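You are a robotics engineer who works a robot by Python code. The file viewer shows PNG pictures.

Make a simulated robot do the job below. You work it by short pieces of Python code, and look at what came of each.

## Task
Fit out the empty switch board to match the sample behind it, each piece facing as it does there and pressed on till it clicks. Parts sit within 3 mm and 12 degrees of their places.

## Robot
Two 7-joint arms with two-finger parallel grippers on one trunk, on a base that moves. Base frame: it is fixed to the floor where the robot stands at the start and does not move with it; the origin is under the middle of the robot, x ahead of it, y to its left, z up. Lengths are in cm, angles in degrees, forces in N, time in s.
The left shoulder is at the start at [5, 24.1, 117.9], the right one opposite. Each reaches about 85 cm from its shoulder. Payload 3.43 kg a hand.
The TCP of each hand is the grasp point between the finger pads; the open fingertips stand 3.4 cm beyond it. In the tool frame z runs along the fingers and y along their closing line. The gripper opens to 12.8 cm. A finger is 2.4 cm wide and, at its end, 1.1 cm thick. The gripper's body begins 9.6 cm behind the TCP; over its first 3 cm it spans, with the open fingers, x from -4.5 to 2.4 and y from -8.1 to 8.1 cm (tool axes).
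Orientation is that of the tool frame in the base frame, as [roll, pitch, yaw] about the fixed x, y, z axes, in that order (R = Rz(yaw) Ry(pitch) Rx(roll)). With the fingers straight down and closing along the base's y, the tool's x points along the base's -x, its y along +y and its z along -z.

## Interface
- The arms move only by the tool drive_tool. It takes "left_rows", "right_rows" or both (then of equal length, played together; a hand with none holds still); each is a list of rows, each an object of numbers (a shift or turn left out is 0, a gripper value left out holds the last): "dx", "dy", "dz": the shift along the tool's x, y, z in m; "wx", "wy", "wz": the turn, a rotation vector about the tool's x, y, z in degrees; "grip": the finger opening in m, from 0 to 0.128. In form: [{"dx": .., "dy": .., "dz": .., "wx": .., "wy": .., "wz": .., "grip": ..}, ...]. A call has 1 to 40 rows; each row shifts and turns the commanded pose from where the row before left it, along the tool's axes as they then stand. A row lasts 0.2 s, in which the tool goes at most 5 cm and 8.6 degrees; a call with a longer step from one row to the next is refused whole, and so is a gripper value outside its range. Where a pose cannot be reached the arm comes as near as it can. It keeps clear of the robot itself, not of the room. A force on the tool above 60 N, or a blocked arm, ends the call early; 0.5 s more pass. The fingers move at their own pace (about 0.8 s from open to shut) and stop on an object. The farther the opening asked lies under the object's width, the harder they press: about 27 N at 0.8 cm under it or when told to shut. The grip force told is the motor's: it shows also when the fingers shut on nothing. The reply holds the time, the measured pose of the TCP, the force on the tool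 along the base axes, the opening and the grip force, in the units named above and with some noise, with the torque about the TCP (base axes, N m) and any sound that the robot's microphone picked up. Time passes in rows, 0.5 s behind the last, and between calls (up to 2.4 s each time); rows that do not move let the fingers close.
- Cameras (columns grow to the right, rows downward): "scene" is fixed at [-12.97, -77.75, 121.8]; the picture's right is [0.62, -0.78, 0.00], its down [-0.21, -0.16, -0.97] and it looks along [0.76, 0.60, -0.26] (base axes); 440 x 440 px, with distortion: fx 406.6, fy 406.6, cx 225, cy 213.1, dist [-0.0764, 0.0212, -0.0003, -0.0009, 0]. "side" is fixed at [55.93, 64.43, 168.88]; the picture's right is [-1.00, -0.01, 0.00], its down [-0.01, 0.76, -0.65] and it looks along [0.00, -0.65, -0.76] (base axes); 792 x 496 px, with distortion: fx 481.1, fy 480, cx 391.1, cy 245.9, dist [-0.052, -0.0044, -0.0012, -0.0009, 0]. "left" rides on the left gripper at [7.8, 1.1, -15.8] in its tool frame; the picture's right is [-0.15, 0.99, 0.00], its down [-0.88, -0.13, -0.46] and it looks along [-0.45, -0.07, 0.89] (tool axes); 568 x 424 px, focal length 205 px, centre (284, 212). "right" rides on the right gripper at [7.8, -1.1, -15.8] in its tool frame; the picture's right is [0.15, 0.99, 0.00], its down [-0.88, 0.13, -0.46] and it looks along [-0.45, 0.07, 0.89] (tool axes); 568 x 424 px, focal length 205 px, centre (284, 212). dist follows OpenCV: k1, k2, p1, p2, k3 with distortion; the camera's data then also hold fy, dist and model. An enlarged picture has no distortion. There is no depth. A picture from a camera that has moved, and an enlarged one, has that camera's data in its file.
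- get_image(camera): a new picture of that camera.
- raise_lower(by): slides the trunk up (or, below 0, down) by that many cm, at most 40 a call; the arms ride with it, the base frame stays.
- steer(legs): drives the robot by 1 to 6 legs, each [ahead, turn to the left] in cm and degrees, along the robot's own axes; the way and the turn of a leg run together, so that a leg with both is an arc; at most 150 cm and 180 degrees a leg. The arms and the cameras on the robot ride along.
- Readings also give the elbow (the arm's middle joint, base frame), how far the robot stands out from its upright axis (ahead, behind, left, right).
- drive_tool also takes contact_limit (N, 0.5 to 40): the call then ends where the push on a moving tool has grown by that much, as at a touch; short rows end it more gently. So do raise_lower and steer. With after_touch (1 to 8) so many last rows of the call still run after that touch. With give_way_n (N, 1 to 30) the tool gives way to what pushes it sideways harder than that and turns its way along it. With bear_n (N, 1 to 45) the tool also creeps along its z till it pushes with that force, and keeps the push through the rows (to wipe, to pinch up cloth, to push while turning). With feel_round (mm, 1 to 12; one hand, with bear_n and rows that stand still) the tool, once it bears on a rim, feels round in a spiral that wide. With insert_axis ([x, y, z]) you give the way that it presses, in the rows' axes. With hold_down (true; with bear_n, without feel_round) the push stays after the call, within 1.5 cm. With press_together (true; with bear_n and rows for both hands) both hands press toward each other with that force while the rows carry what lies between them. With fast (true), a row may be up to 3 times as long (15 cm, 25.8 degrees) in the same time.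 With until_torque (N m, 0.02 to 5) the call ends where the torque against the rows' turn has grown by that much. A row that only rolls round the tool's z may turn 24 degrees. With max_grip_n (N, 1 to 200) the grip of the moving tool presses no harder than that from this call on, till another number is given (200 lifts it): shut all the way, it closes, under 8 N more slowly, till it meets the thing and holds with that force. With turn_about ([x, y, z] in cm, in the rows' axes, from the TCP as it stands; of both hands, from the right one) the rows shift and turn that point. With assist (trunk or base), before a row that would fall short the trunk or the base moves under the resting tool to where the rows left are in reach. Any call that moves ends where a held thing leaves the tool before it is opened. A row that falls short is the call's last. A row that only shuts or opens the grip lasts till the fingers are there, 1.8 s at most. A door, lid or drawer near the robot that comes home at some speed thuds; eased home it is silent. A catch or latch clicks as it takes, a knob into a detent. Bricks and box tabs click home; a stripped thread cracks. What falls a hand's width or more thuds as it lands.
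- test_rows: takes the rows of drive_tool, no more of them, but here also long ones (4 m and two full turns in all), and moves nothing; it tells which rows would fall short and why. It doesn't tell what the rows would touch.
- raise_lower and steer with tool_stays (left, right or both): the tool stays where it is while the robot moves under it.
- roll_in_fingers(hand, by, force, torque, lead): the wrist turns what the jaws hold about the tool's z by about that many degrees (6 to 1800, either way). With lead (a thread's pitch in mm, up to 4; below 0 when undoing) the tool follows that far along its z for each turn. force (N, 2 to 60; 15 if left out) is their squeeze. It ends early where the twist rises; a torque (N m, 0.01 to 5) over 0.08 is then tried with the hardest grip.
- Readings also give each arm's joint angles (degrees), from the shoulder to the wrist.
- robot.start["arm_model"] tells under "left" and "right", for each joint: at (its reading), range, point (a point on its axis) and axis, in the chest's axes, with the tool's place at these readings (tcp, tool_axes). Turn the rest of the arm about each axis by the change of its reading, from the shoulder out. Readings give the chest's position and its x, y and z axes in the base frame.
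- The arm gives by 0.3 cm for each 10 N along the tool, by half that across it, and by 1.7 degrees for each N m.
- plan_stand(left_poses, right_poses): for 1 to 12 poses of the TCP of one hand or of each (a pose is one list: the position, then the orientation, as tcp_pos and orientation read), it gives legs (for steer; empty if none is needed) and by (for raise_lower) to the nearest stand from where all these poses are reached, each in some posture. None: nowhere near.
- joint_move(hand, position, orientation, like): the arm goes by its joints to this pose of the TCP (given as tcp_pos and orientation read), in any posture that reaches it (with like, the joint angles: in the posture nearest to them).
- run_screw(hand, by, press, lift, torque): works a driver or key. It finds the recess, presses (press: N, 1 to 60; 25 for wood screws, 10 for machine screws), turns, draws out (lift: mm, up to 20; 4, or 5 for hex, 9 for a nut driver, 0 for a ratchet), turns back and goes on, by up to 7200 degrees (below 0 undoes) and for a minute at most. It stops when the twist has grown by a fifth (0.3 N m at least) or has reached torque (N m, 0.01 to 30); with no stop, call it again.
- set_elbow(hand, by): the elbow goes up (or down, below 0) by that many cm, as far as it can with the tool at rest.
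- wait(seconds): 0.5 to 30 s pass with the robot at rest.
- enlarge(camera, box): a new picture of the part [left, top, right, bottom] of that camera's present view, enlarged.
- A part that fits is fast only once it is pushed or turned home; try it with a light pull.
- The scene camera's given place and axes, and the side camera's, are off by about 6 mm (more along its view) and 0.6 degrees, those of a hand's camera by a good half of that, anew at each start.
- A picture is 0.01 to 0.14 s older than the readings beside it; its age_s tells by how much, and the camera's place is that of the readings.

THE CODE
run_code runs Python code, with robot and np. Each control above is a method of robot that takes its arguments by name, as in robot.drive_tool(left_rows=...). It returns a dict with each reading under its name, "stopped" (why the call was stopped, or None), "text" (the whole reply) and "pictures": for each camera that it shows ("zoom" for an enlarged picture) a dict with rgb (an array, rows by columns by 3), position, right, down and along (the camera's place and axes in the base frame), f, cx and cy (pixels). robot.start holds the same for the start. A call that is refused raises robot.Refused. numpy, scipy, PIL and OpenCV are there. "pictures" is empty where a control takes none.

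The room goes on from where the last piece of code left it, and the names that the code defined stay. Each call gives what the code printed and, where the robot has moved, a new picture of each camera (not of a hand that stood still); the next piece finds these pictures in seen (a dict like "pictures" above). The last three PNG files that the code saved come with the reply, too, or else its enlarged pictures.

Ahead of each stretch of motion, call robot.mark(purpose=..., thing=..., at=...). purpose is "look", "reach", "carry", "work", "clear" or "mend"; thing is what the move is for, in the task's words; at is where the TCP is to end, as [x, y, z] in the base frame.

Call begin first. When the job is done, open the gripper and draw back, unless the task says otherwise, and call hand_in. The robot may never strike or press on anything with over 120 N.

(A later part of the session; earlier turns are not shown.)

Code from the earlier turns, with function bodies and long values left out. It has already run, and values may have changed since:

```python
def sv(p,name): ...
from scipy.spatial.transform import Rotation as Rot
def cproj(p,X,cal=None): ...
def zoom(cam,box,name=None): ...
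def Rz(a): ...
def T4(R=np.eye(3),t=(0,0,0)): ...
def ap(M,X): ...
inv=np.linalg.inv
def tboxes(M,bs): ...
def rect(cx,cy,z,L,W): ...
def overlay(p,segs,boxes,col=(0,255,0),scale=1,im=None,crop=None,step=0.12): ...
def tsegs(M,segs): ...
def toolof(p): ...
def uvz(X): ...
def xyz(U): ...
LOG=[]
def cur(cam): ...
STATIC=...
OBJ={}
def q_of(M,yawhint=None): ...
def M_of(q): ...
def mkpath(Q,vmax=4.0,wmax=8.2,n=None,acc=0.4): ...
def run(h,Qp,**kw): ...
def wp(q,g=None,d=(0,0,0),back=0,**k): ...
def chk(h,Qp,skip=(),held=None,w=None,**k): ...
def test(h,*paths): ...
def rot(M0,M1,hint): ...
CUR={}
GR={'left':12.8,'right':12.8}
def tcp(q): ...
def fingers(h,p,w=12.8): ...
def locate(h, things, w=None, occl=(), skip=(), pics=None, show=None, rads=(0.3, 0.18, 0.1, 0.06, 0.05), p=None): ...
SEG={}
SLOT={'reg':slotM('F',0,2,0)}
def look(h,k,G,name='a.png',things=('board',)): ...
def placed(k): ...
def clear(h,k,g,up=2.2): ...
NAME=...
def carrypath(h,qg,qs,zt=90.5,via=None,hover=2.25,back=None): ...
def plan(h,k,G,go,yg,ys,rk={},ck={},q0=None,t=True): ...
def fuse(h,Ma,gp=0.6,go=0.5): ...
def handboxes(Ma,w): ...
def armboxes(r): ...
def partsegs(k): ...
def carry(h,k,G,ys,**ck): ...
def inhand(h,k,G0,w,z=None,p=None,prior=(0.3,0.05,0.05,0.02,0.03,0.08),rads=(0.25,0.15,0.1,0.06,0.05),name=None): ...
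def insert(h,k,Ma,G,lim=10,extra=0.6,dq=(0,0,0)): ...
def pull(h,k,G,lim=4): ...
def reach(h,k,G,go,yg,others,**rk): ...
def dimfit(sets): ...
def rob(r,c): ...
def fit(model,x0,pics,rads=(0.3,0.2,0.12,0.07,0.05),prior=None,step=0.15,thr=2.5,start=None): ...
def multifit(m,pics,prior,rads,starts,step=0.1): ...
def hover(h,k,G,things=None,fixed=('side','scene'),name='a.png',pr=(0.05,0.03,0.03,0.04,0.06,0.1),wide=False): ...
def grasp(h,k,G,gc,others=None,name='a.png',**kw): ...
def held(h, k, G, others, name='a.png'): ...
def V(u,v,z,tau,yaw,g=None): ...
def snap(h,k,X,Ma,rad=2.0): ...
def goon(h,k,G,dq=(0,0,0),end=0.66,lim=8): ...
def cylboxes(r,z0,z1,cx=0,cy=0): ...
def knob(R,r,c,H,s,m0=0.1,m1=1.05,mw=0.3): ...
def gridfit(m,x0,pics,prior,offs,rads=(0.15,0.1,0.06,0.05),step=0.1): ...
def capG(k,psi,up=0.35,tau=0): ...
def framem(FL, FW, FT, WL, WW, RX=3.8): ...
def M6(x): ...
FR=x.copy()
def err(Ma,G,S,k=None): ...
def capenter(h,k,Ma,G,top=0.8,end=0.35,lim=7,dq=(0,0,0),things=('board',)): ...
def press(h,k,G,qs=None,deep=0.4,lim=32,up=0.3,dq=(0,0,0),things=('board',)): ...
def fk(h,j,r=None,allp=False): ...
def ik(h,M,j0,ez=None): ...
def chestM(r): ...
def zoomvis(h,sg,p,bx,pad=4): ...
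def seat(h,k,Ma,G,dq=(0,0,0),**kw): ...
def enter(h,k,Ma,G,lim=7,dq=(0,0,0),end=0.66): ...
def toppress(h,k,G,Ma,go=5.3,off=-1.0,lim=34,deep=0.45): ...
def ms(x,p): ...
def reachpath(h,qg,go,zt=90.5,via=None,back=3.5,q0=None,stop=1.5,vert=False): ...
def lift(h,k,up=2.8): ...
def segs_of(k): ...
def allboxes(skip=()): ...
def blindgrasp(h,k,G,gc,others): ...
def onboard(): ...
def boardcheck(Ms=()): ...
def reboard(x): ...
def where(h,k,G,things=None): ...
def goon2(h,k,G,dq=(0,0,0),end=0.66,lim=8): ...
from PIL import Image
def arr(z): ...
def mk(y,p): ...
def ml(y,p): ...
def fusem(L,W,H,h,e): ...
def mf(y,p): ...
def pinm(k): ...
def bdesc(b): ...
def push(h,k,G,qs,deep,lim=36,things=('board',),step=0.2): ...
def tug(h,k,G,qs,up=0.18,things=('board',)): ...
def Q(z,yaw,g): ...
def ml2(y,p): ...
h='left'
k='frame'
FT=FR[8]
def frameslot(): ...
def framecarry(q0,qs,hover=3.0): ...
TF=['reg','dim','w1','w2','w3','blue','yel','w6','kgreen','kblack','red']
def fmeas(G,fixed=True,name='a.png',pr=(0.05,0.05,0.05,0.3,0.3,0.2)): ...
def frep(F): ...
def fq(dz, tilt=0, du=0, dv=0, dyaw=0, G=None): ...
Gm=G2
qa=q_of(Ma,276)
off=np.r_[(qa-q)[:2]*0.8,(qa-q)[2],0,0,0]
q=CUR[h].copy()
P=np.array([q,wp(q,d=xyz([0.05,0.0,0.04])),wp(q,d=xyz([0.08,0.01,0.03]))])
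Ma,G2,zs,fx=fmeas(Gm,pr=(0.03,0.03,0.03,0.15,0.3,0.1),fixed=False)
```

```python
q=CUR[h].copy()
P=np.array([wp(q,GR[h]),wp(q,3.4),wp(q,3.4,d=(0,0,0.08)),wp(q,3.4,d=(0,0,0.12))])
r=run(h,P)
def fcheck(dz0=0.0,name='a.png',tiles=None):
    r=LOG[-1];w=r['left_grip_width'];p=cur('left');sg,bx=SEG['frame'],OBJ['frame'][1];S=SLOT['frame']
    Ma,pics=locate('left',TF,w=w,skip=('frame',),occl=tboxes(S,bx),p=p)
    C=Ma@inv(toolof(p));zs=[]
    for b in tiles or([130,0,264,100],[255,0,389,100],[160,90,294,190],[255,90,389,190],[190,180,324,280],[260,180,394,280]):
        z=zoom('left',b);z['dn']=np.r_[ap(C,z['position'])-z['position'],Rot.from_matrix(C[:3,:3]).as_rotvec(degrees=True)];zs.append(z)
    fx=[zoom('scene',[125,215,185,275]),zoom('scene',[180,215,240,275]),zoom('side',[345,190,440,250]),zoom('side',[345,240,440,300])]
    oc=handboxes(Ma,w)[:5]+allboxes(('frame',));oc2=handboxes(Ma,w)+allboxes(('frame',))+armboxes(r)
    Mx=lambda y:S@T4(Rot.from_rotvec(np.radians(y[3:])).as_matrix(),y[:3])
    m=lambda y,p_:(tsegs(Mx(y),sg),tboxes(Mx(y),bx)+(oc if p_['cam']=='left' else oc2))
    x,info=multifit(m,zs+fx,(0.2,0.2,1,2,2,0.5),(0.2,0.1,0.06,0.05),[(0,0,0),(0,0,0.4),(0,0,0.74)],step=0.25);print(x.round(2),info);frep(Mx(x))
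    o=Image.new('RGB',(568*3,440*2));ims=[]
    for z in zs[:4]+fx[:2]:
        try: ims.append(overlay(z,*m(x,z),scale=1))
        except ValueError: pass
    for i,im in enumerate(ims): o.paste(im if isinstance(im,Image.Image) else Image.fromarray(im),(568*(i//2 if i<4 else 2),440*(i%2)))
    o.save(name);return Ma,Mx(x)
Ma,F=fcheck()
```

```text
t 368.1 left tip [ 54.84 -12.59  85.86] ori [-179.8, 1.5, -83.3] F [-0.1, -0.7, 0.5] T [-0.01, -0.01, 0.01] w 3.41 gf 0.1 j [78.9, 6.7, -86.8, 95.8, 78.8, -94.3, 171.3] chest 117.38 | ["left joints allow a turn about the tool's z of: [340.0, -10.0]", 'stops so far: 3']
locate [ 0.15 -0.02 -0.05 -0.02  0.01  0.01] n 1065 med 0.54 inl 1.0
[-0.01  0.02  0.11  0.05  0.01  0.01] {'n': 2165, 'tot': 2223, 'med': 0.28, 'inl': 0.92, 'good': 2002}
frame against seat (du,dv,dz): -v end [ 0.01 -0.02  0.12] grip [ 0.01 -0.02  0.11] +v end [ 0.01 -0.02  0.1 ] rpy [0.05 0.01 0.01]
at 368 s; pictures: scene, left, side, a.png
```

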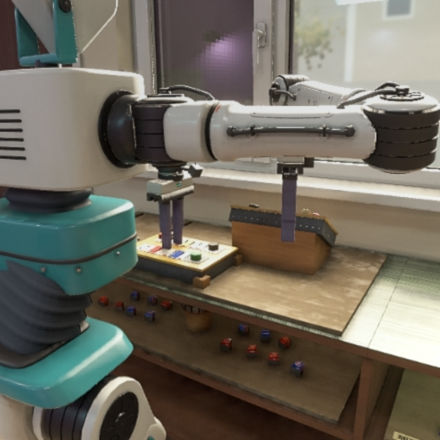

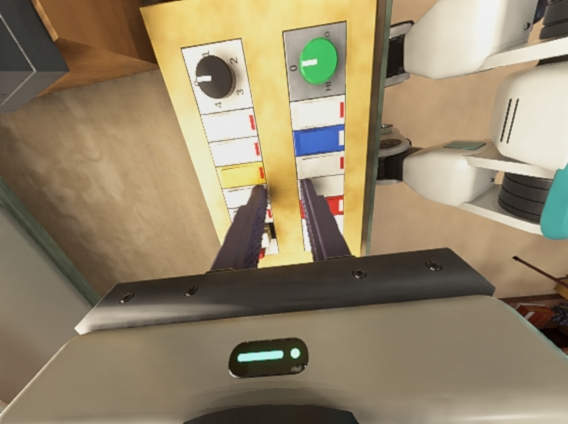

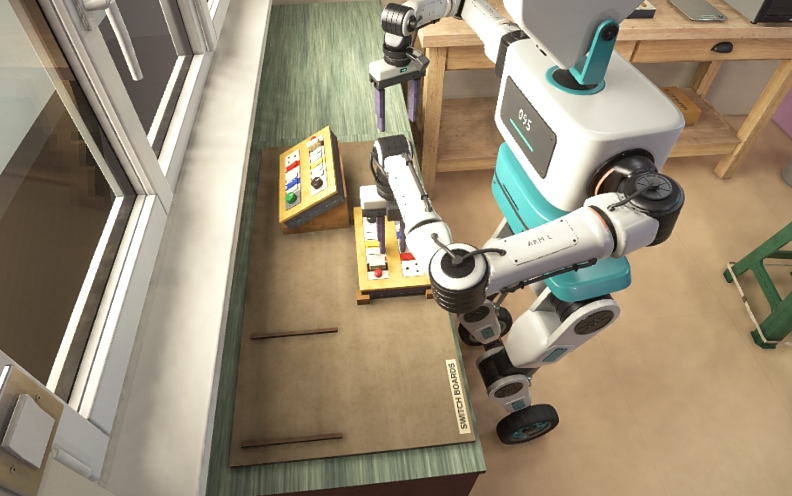

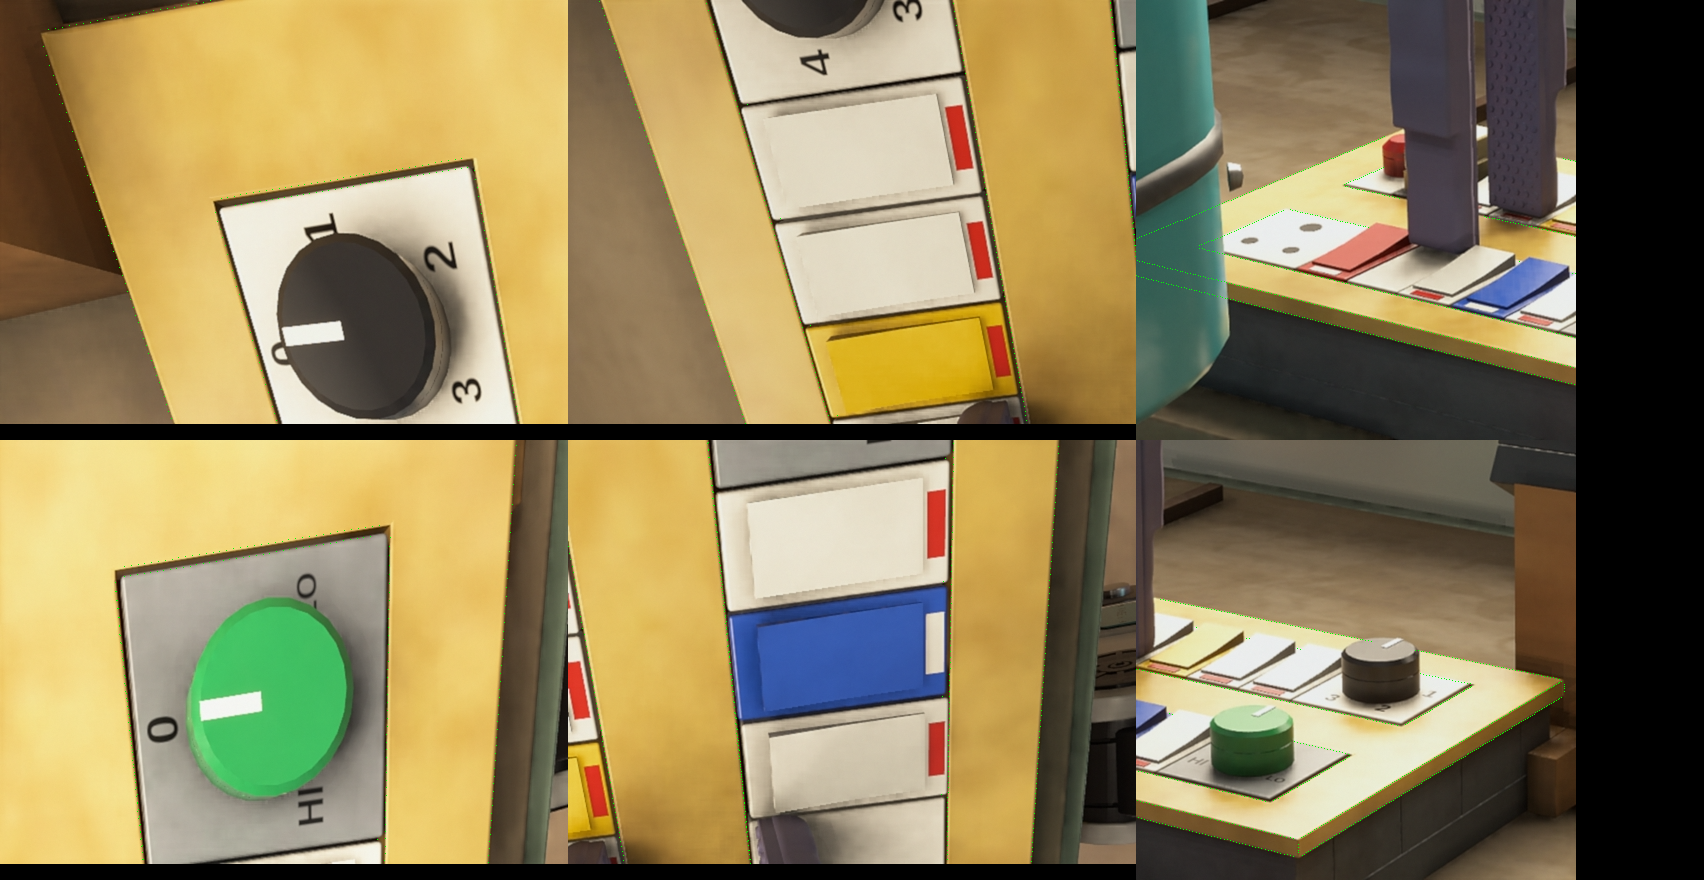

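```python
OBJ[k]=(F,OBJ[k][1]);fuse(h,Ma,0.9,0.5)
q=CUR[h].copy();top=ap(F,[0,-2.25,0]);print(uvz(q[:3]),uvz(top),q[3:])
def Q(z,g): return np.r_[top[:2],top[2]+z,180,0.3,275.9,g]
robot.mark(purpose='work',thing=NAME[k],at=tcp(Q(0.13,0)))
r=run(h,np.array([wp(q,3.4),Q(0.62,3.0),Q(0.62,0)]))
zs_=np.linspace(0.62,-0.75,7)[1:]
r=run(h,np.array([Q(0.62,0)]+[Q(z,0) for z in zs_]),contact_limit=34)
Ma,F=fcheck()
```

```text
actual-believed uvz [-0.06  0.01  0.03] rpy [0.07 0.07 0.54]
[ 54.65087883 -12.60168279  85.8250203 ] [ 54.62123507 -12.61671366  85.47145389] [180.0992227    1.46037839 276.54643345]
t 368.8 left tip [ 54.86 -12.67  86.12] ori [-179.7, 0.3, -84.2] F [0.4, -0.5, -0.6] T [-0.03, -0.02, 0.04] w 0.01 gf 21.0 j [78.8, 7.7, -86.3, 96.8, 78.9, -93.8, 170.2] chest 117.39 | ["left joints allow a turn about the tool's z of: [340.0, -10.0]", 'stops so far: 3']
t 370.2 left tip [ 54.64 -12.65  85.42] ori [-179.6, 0.2, -84.3] F [-2.0, 3.5, 15.3] T [-0.01, 0.11, -0.02] w 0.01 gf 21.3 j [78.0, 7.6, -86.7, 96.3, 78.0, -93.1, 169.8] chest 117.61 | ["left joints allow a turn about the tool's z of: [340.0, 0.0]", 'heard: snap', 'stops so far: 3']
locate [ 0.04 -0.01 -0.16 -0.01 -0.   -0.04] n 1079 med 0.47 inl 1.0
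[ 0.01 -0.01 -0.01  0.01  0.03 -0.01] {'n': 1926, 'tot': 1974, 'med': 0.36, 'inl': 0.87, 'good': 1672}
frame against seat (du,dv,dz): -v end [-0.01  0.01 -0.  ] grip [-0.01  0.01 -0.01] +v end [-0.01  0.01 -0.01] rpy [ 0.01  0.03 -0.01]
at 370 s; pictures: scene, left, side, a.png
```

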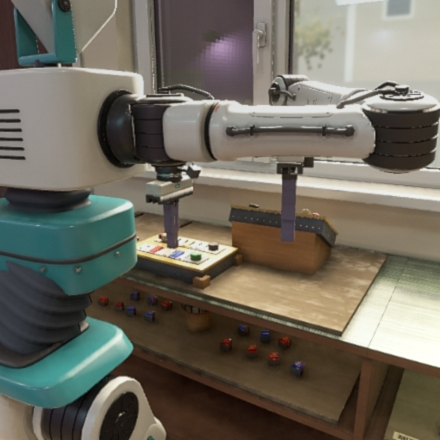

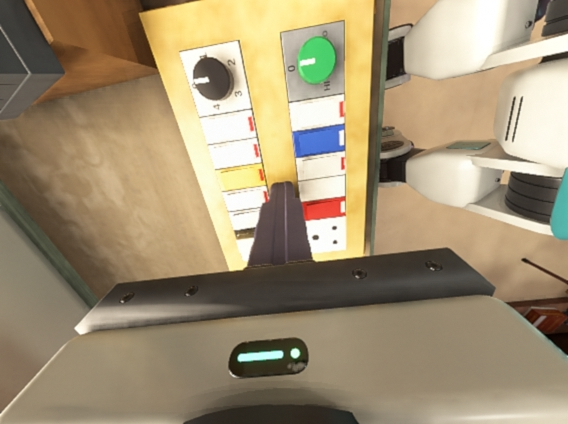

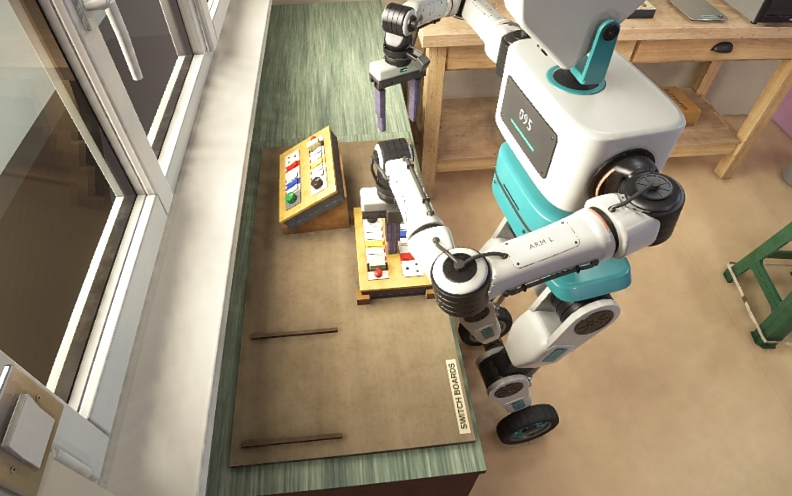

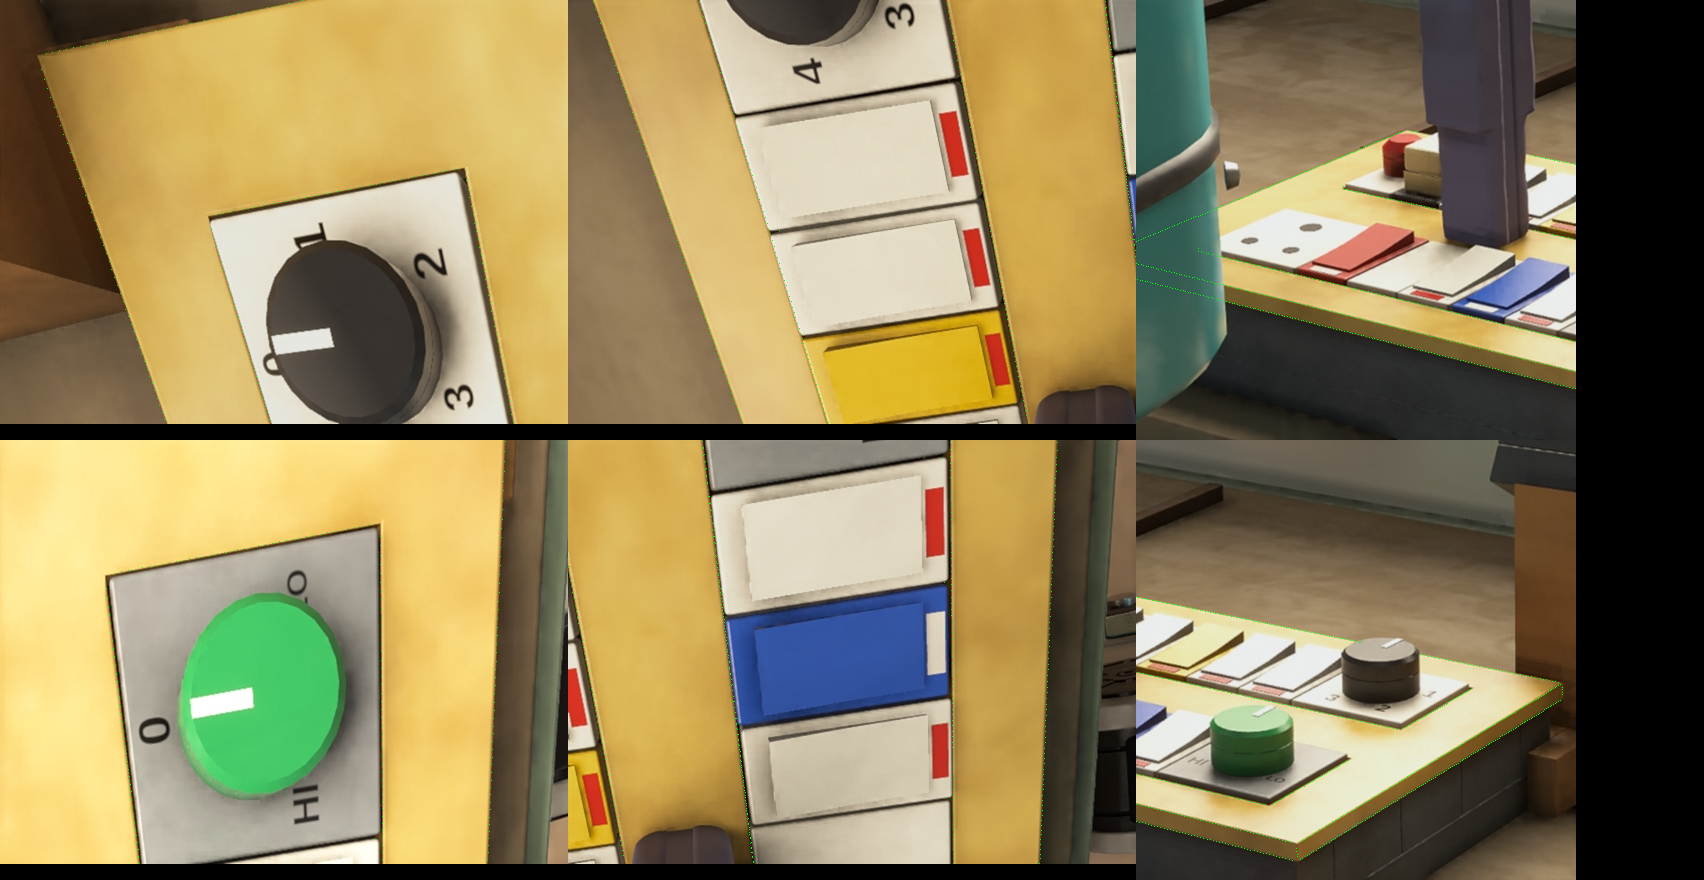

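```python
placed(k)
PARKL=V(50,18,97,0,235,8.0)
B=mkpath([Q(1.0,0),Q(4.0,0.5),V(54,-7,93.5,0,268,3.5),V(51,10,96.5,0,243,7.0),PARKL],acc=0.6)
P=np.vstack([wp(CUR[h],0),Q(0.1,0),B])
c=chk(h,P[2:],skip=('mat',));test(h,P)
robot.mark(purpose='clear',thing=NAME[k],at=tcp(PARKL))
r=run(h,P)
zs,m,x=boardcheck()
sv(zoom('side',[335,198,455,305]),'a.png');sv(zoom('side',[255,120,395,240]),'b.png');sv(zoom('scene',[128,215,243,300]),'c.png')
```

```text
11 rows; clearance {'board': (1.72, 0.0), 'red': (0.98, 0.0), 'w4': (1.03, 0.0), 'yel': (1.02, 0.0), 'blank': (1.03, 0.0), 'w5': (1.02, 0.0), 'w6': (0.96, 0.0), 'frame': (1.1, 0.0)} reach 43.5
TEST: every row is in reach
t 373.3 left tip [50.03 17.75 97.12] ori [-179.8, 0.5, -124.9] F [-0.9, -0.5, 0.1] T [0.0, 0.01, 0.0] w 7.91 gf 0.1 j [86.7, 63.9, -73.1, 121.4, 95.7, -102.5, 99.0] chest 117.78 | ["left joints allow a turn about the tool's z of: [270.0, -70.0]", 'stops so far: 3']
board moved by [ 0.014 -0.005  0.018] 0.03 {'n': 1020, 'tot': 1043, 'med': 0.35, 'inl': 0.91, 'good': 927}
at 373 s; pictures: scene, left, side, a.png, b.png, c.png
```

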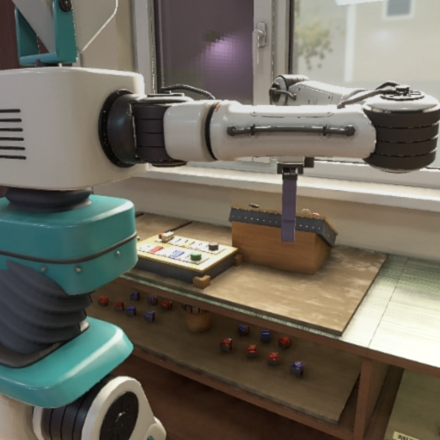

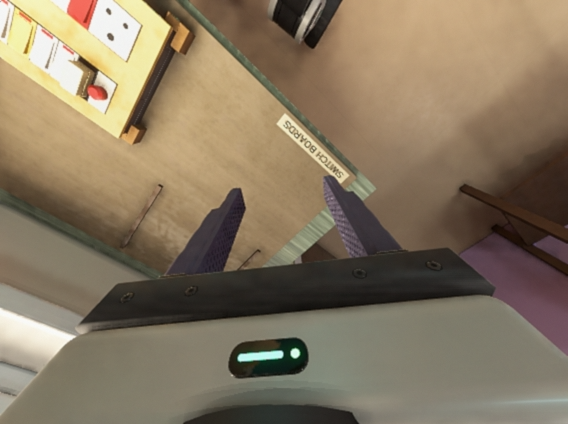

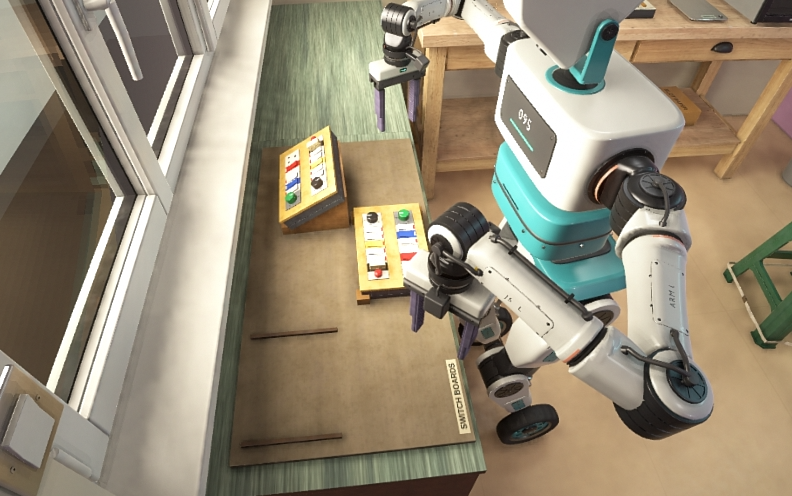

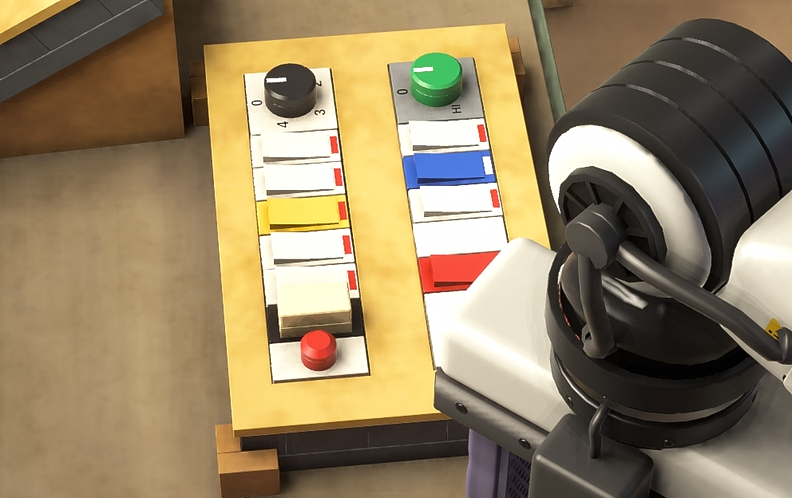

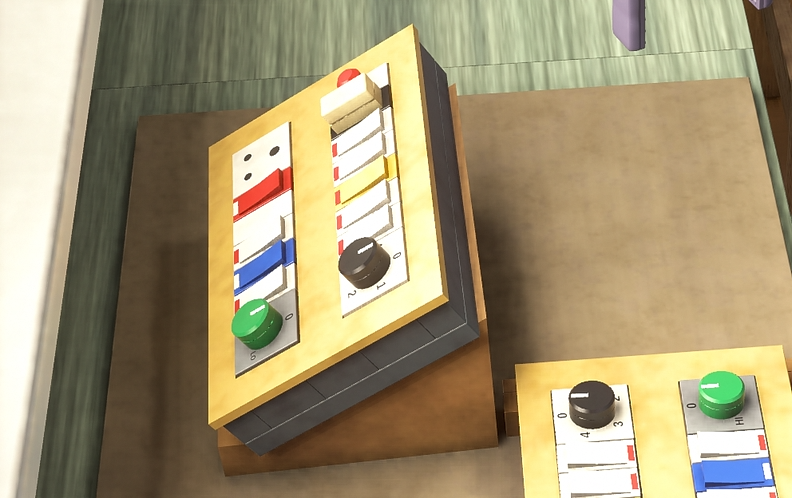

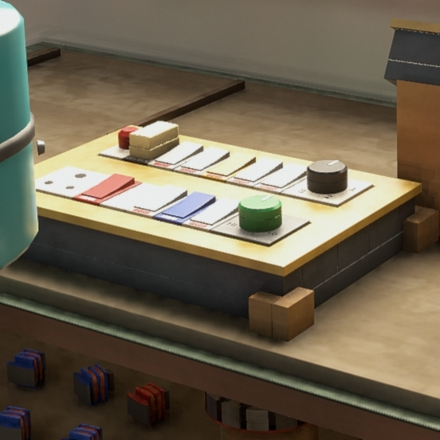

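```python
import cv2
print([l for r_ in LOG for l in r_['text'].split('\n') if 'heard' in l])
def rectify(z,M,zoff=0.15,ppc=36):
    ys=np.arange(-13*ppc,13*ppc)/ppc;xs=np.arange(-8.5*ppc,8.5*ppc)/ppc
    X,Y=np.meshgrid(-xs,-ys,indexing='ij');P=ap(M,np.c_[X.ravel(),Y.ravel(),np.full(X.size,zoff)])
    uv=cproj(z,P).reshape(X.shape+(2,)).astype(np.float32)
    return cv2.remap(z['rgb'],uv[...,0],uv[...,1],cv2.INTER_CUBIC)
Mb=SLOT['frame']@T4(Rz(180),(0,0,0))
Ms=STATIC['sample'][0][0];hs=STATIC['sample'][0][1]
print(Ms.round(2),hs)
zb=zoom('side',[335,198,455,305]);zsmp=zoom('side',[262,120,372,232])
sg,bx=SEG['frame'],OBJ['frame'][1]
M0=Ms@T4(Rz(180),(0,0,hs[2]))
Mx=lambda y:M0@T4(Rot.from_rotvec(np.radians(y[3:])).as_matrix(),y[:3])
m=lambda y,p:(tsegs(Mx(y),rect(0,0,0,FR[7],FR[6])),[])
x,info=fit(m,np.zeros(6),[zsmp],rads=(0.6,0.3,0.15,0.08),prior=(0.3,0.3,0.5,1,1,1),step=0.3);print(x.round(2),info)
Image.fromarray(np.vstack([rectify(zsmp,Mx(x)),rectify(zb,Mb)])).save('a.png')
# each part's seat
ML,_=locate('left',['frame','sock','ind','fuse','lens','red'],w=7.9)
pz=[zoom('side',[350,200,440,256]),zoom('side',[350,240,440,296]),zoom('scene',[130,222,185,277]),zoom('scene',[175,222,230,277])]
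occ=armboxes(LOG[-1])+handboxes(ML,7.9)
for t in['reg','w2','w3','yel','w5','w4','fh','ind','dim','w1','blue','w6','blank','red','sock','kblack','kgreen','fuse','lens']:
    sg_,bx_=partsegs(t);S=SLOT[t];oc=allboxes((t,))+occ
    Mt=lambda y:S@T4(Rz(y[3]),y[:3])
    m=lambda y,p:(tsegs(Mt(y),sg_),tboxes(Mt(y),bx_)+oc)
    x,info=fit(m,np.zeros(4),pz,rads=(0.12,0.07,0.05),prior=(0.15,0.15,0.3,3),step=0.12);print(t,x.round(2),info['n'],info['inl'])
```

```text
['heard: snap', 'heard: snap', 'heard: snap', 'heard: snap', 'heard: snap', 'heard: snap', 'heard: snap', 'heard: snap', 'heard: snap', 'heard: snap', 'heard: snap', 'heard: snap', 'heard: snap', 'heard: snap', 'heard: snap', 'heard: snap', 'heard: snap', 'heard: pop', 'heard: snap', 'heard: snap', 'heard: snap', 'heard: snap']
[[ 8.600e-01 -1.500e-01  4.900e-01  7.632e+01]
 [ 1.300e-01  9.900e-01  7.000e-02 -2.729e+01]
 [-5.000e-01  0.000e+00  8.700e-01  8.978e+01]
 [ 0.000e+00  0.000e+00  0.000e+00  1.000e+00]] [ 8.15 12.6   1.9 ]
[-0.03 -0.07  0.01  0.03 -0.01 -0.03] {'n': 276, 'tot': 276, 'med': 0.04, 'inl': 1.0, 'good': 276}
locate [-0.02  0.04 -0.09 -0.01  0.03  0.04] n 791 med 0.29 inl 1.0
reg [ 0.01 -0.01  0.02  0.16] 297 0.99
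w2 [-0.03  0.03 -0.01 -0.23] 175 0.94
w3 [-0.03  0.01  0.02  0.12] 197 0.98
yel [-0.02 -0.06  0.    0.18] 301 0.85
w5 [-0.01 -0.   -0.    0.71] 300 0.87
w4 [ 0.01  0.03  0.01 -0.29] 173 0.9
fh [ 0.07  0.07 -0.01  0.07] 142 0.95
ind [ 0.01 -0.01 -0.    0.12] 172 0.98
dim [ 0.01 -0.02  0.02  0.32] 278 0.95
w1 [-0.03  0.01  0.01  0.08] 165 0.98
blue [-0.02  0.05  0.01  1.88] 119 0.78
w6 [-0.   -0.04 -0.    0.97] 171 0.83
blank [ 0.02 -0.02 -0.    0.19] 217 0.91
red [ 0.    0.01 -0.06  0.47] 119 0.83
sock [-0.02 -0.03  0.01  0.43] 144 0.9
kblack [-0.01 -0.    0.08 -1.84] 258 0.97
kgreen [-0.01 -0.02  0.07 -0.15] 278 0.96
fuse [ 0.02 -0.02  0.    0.63] 345 0.69
lens [-0.   -0.03  0.08 -0.  ] 129 0.93
at 373 s; pictures: a.png
```

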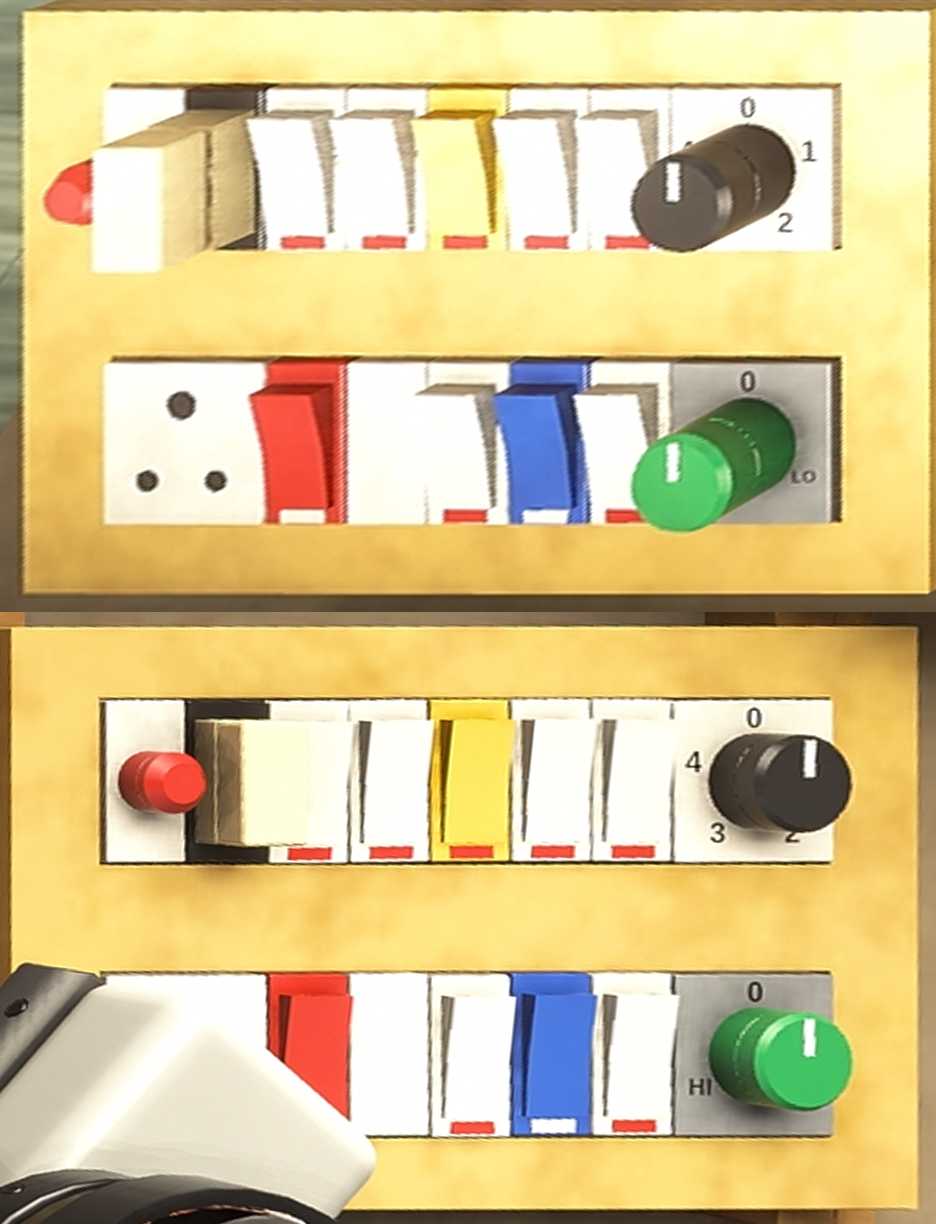

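Request:
hand_in()

```text
Handed in.
```

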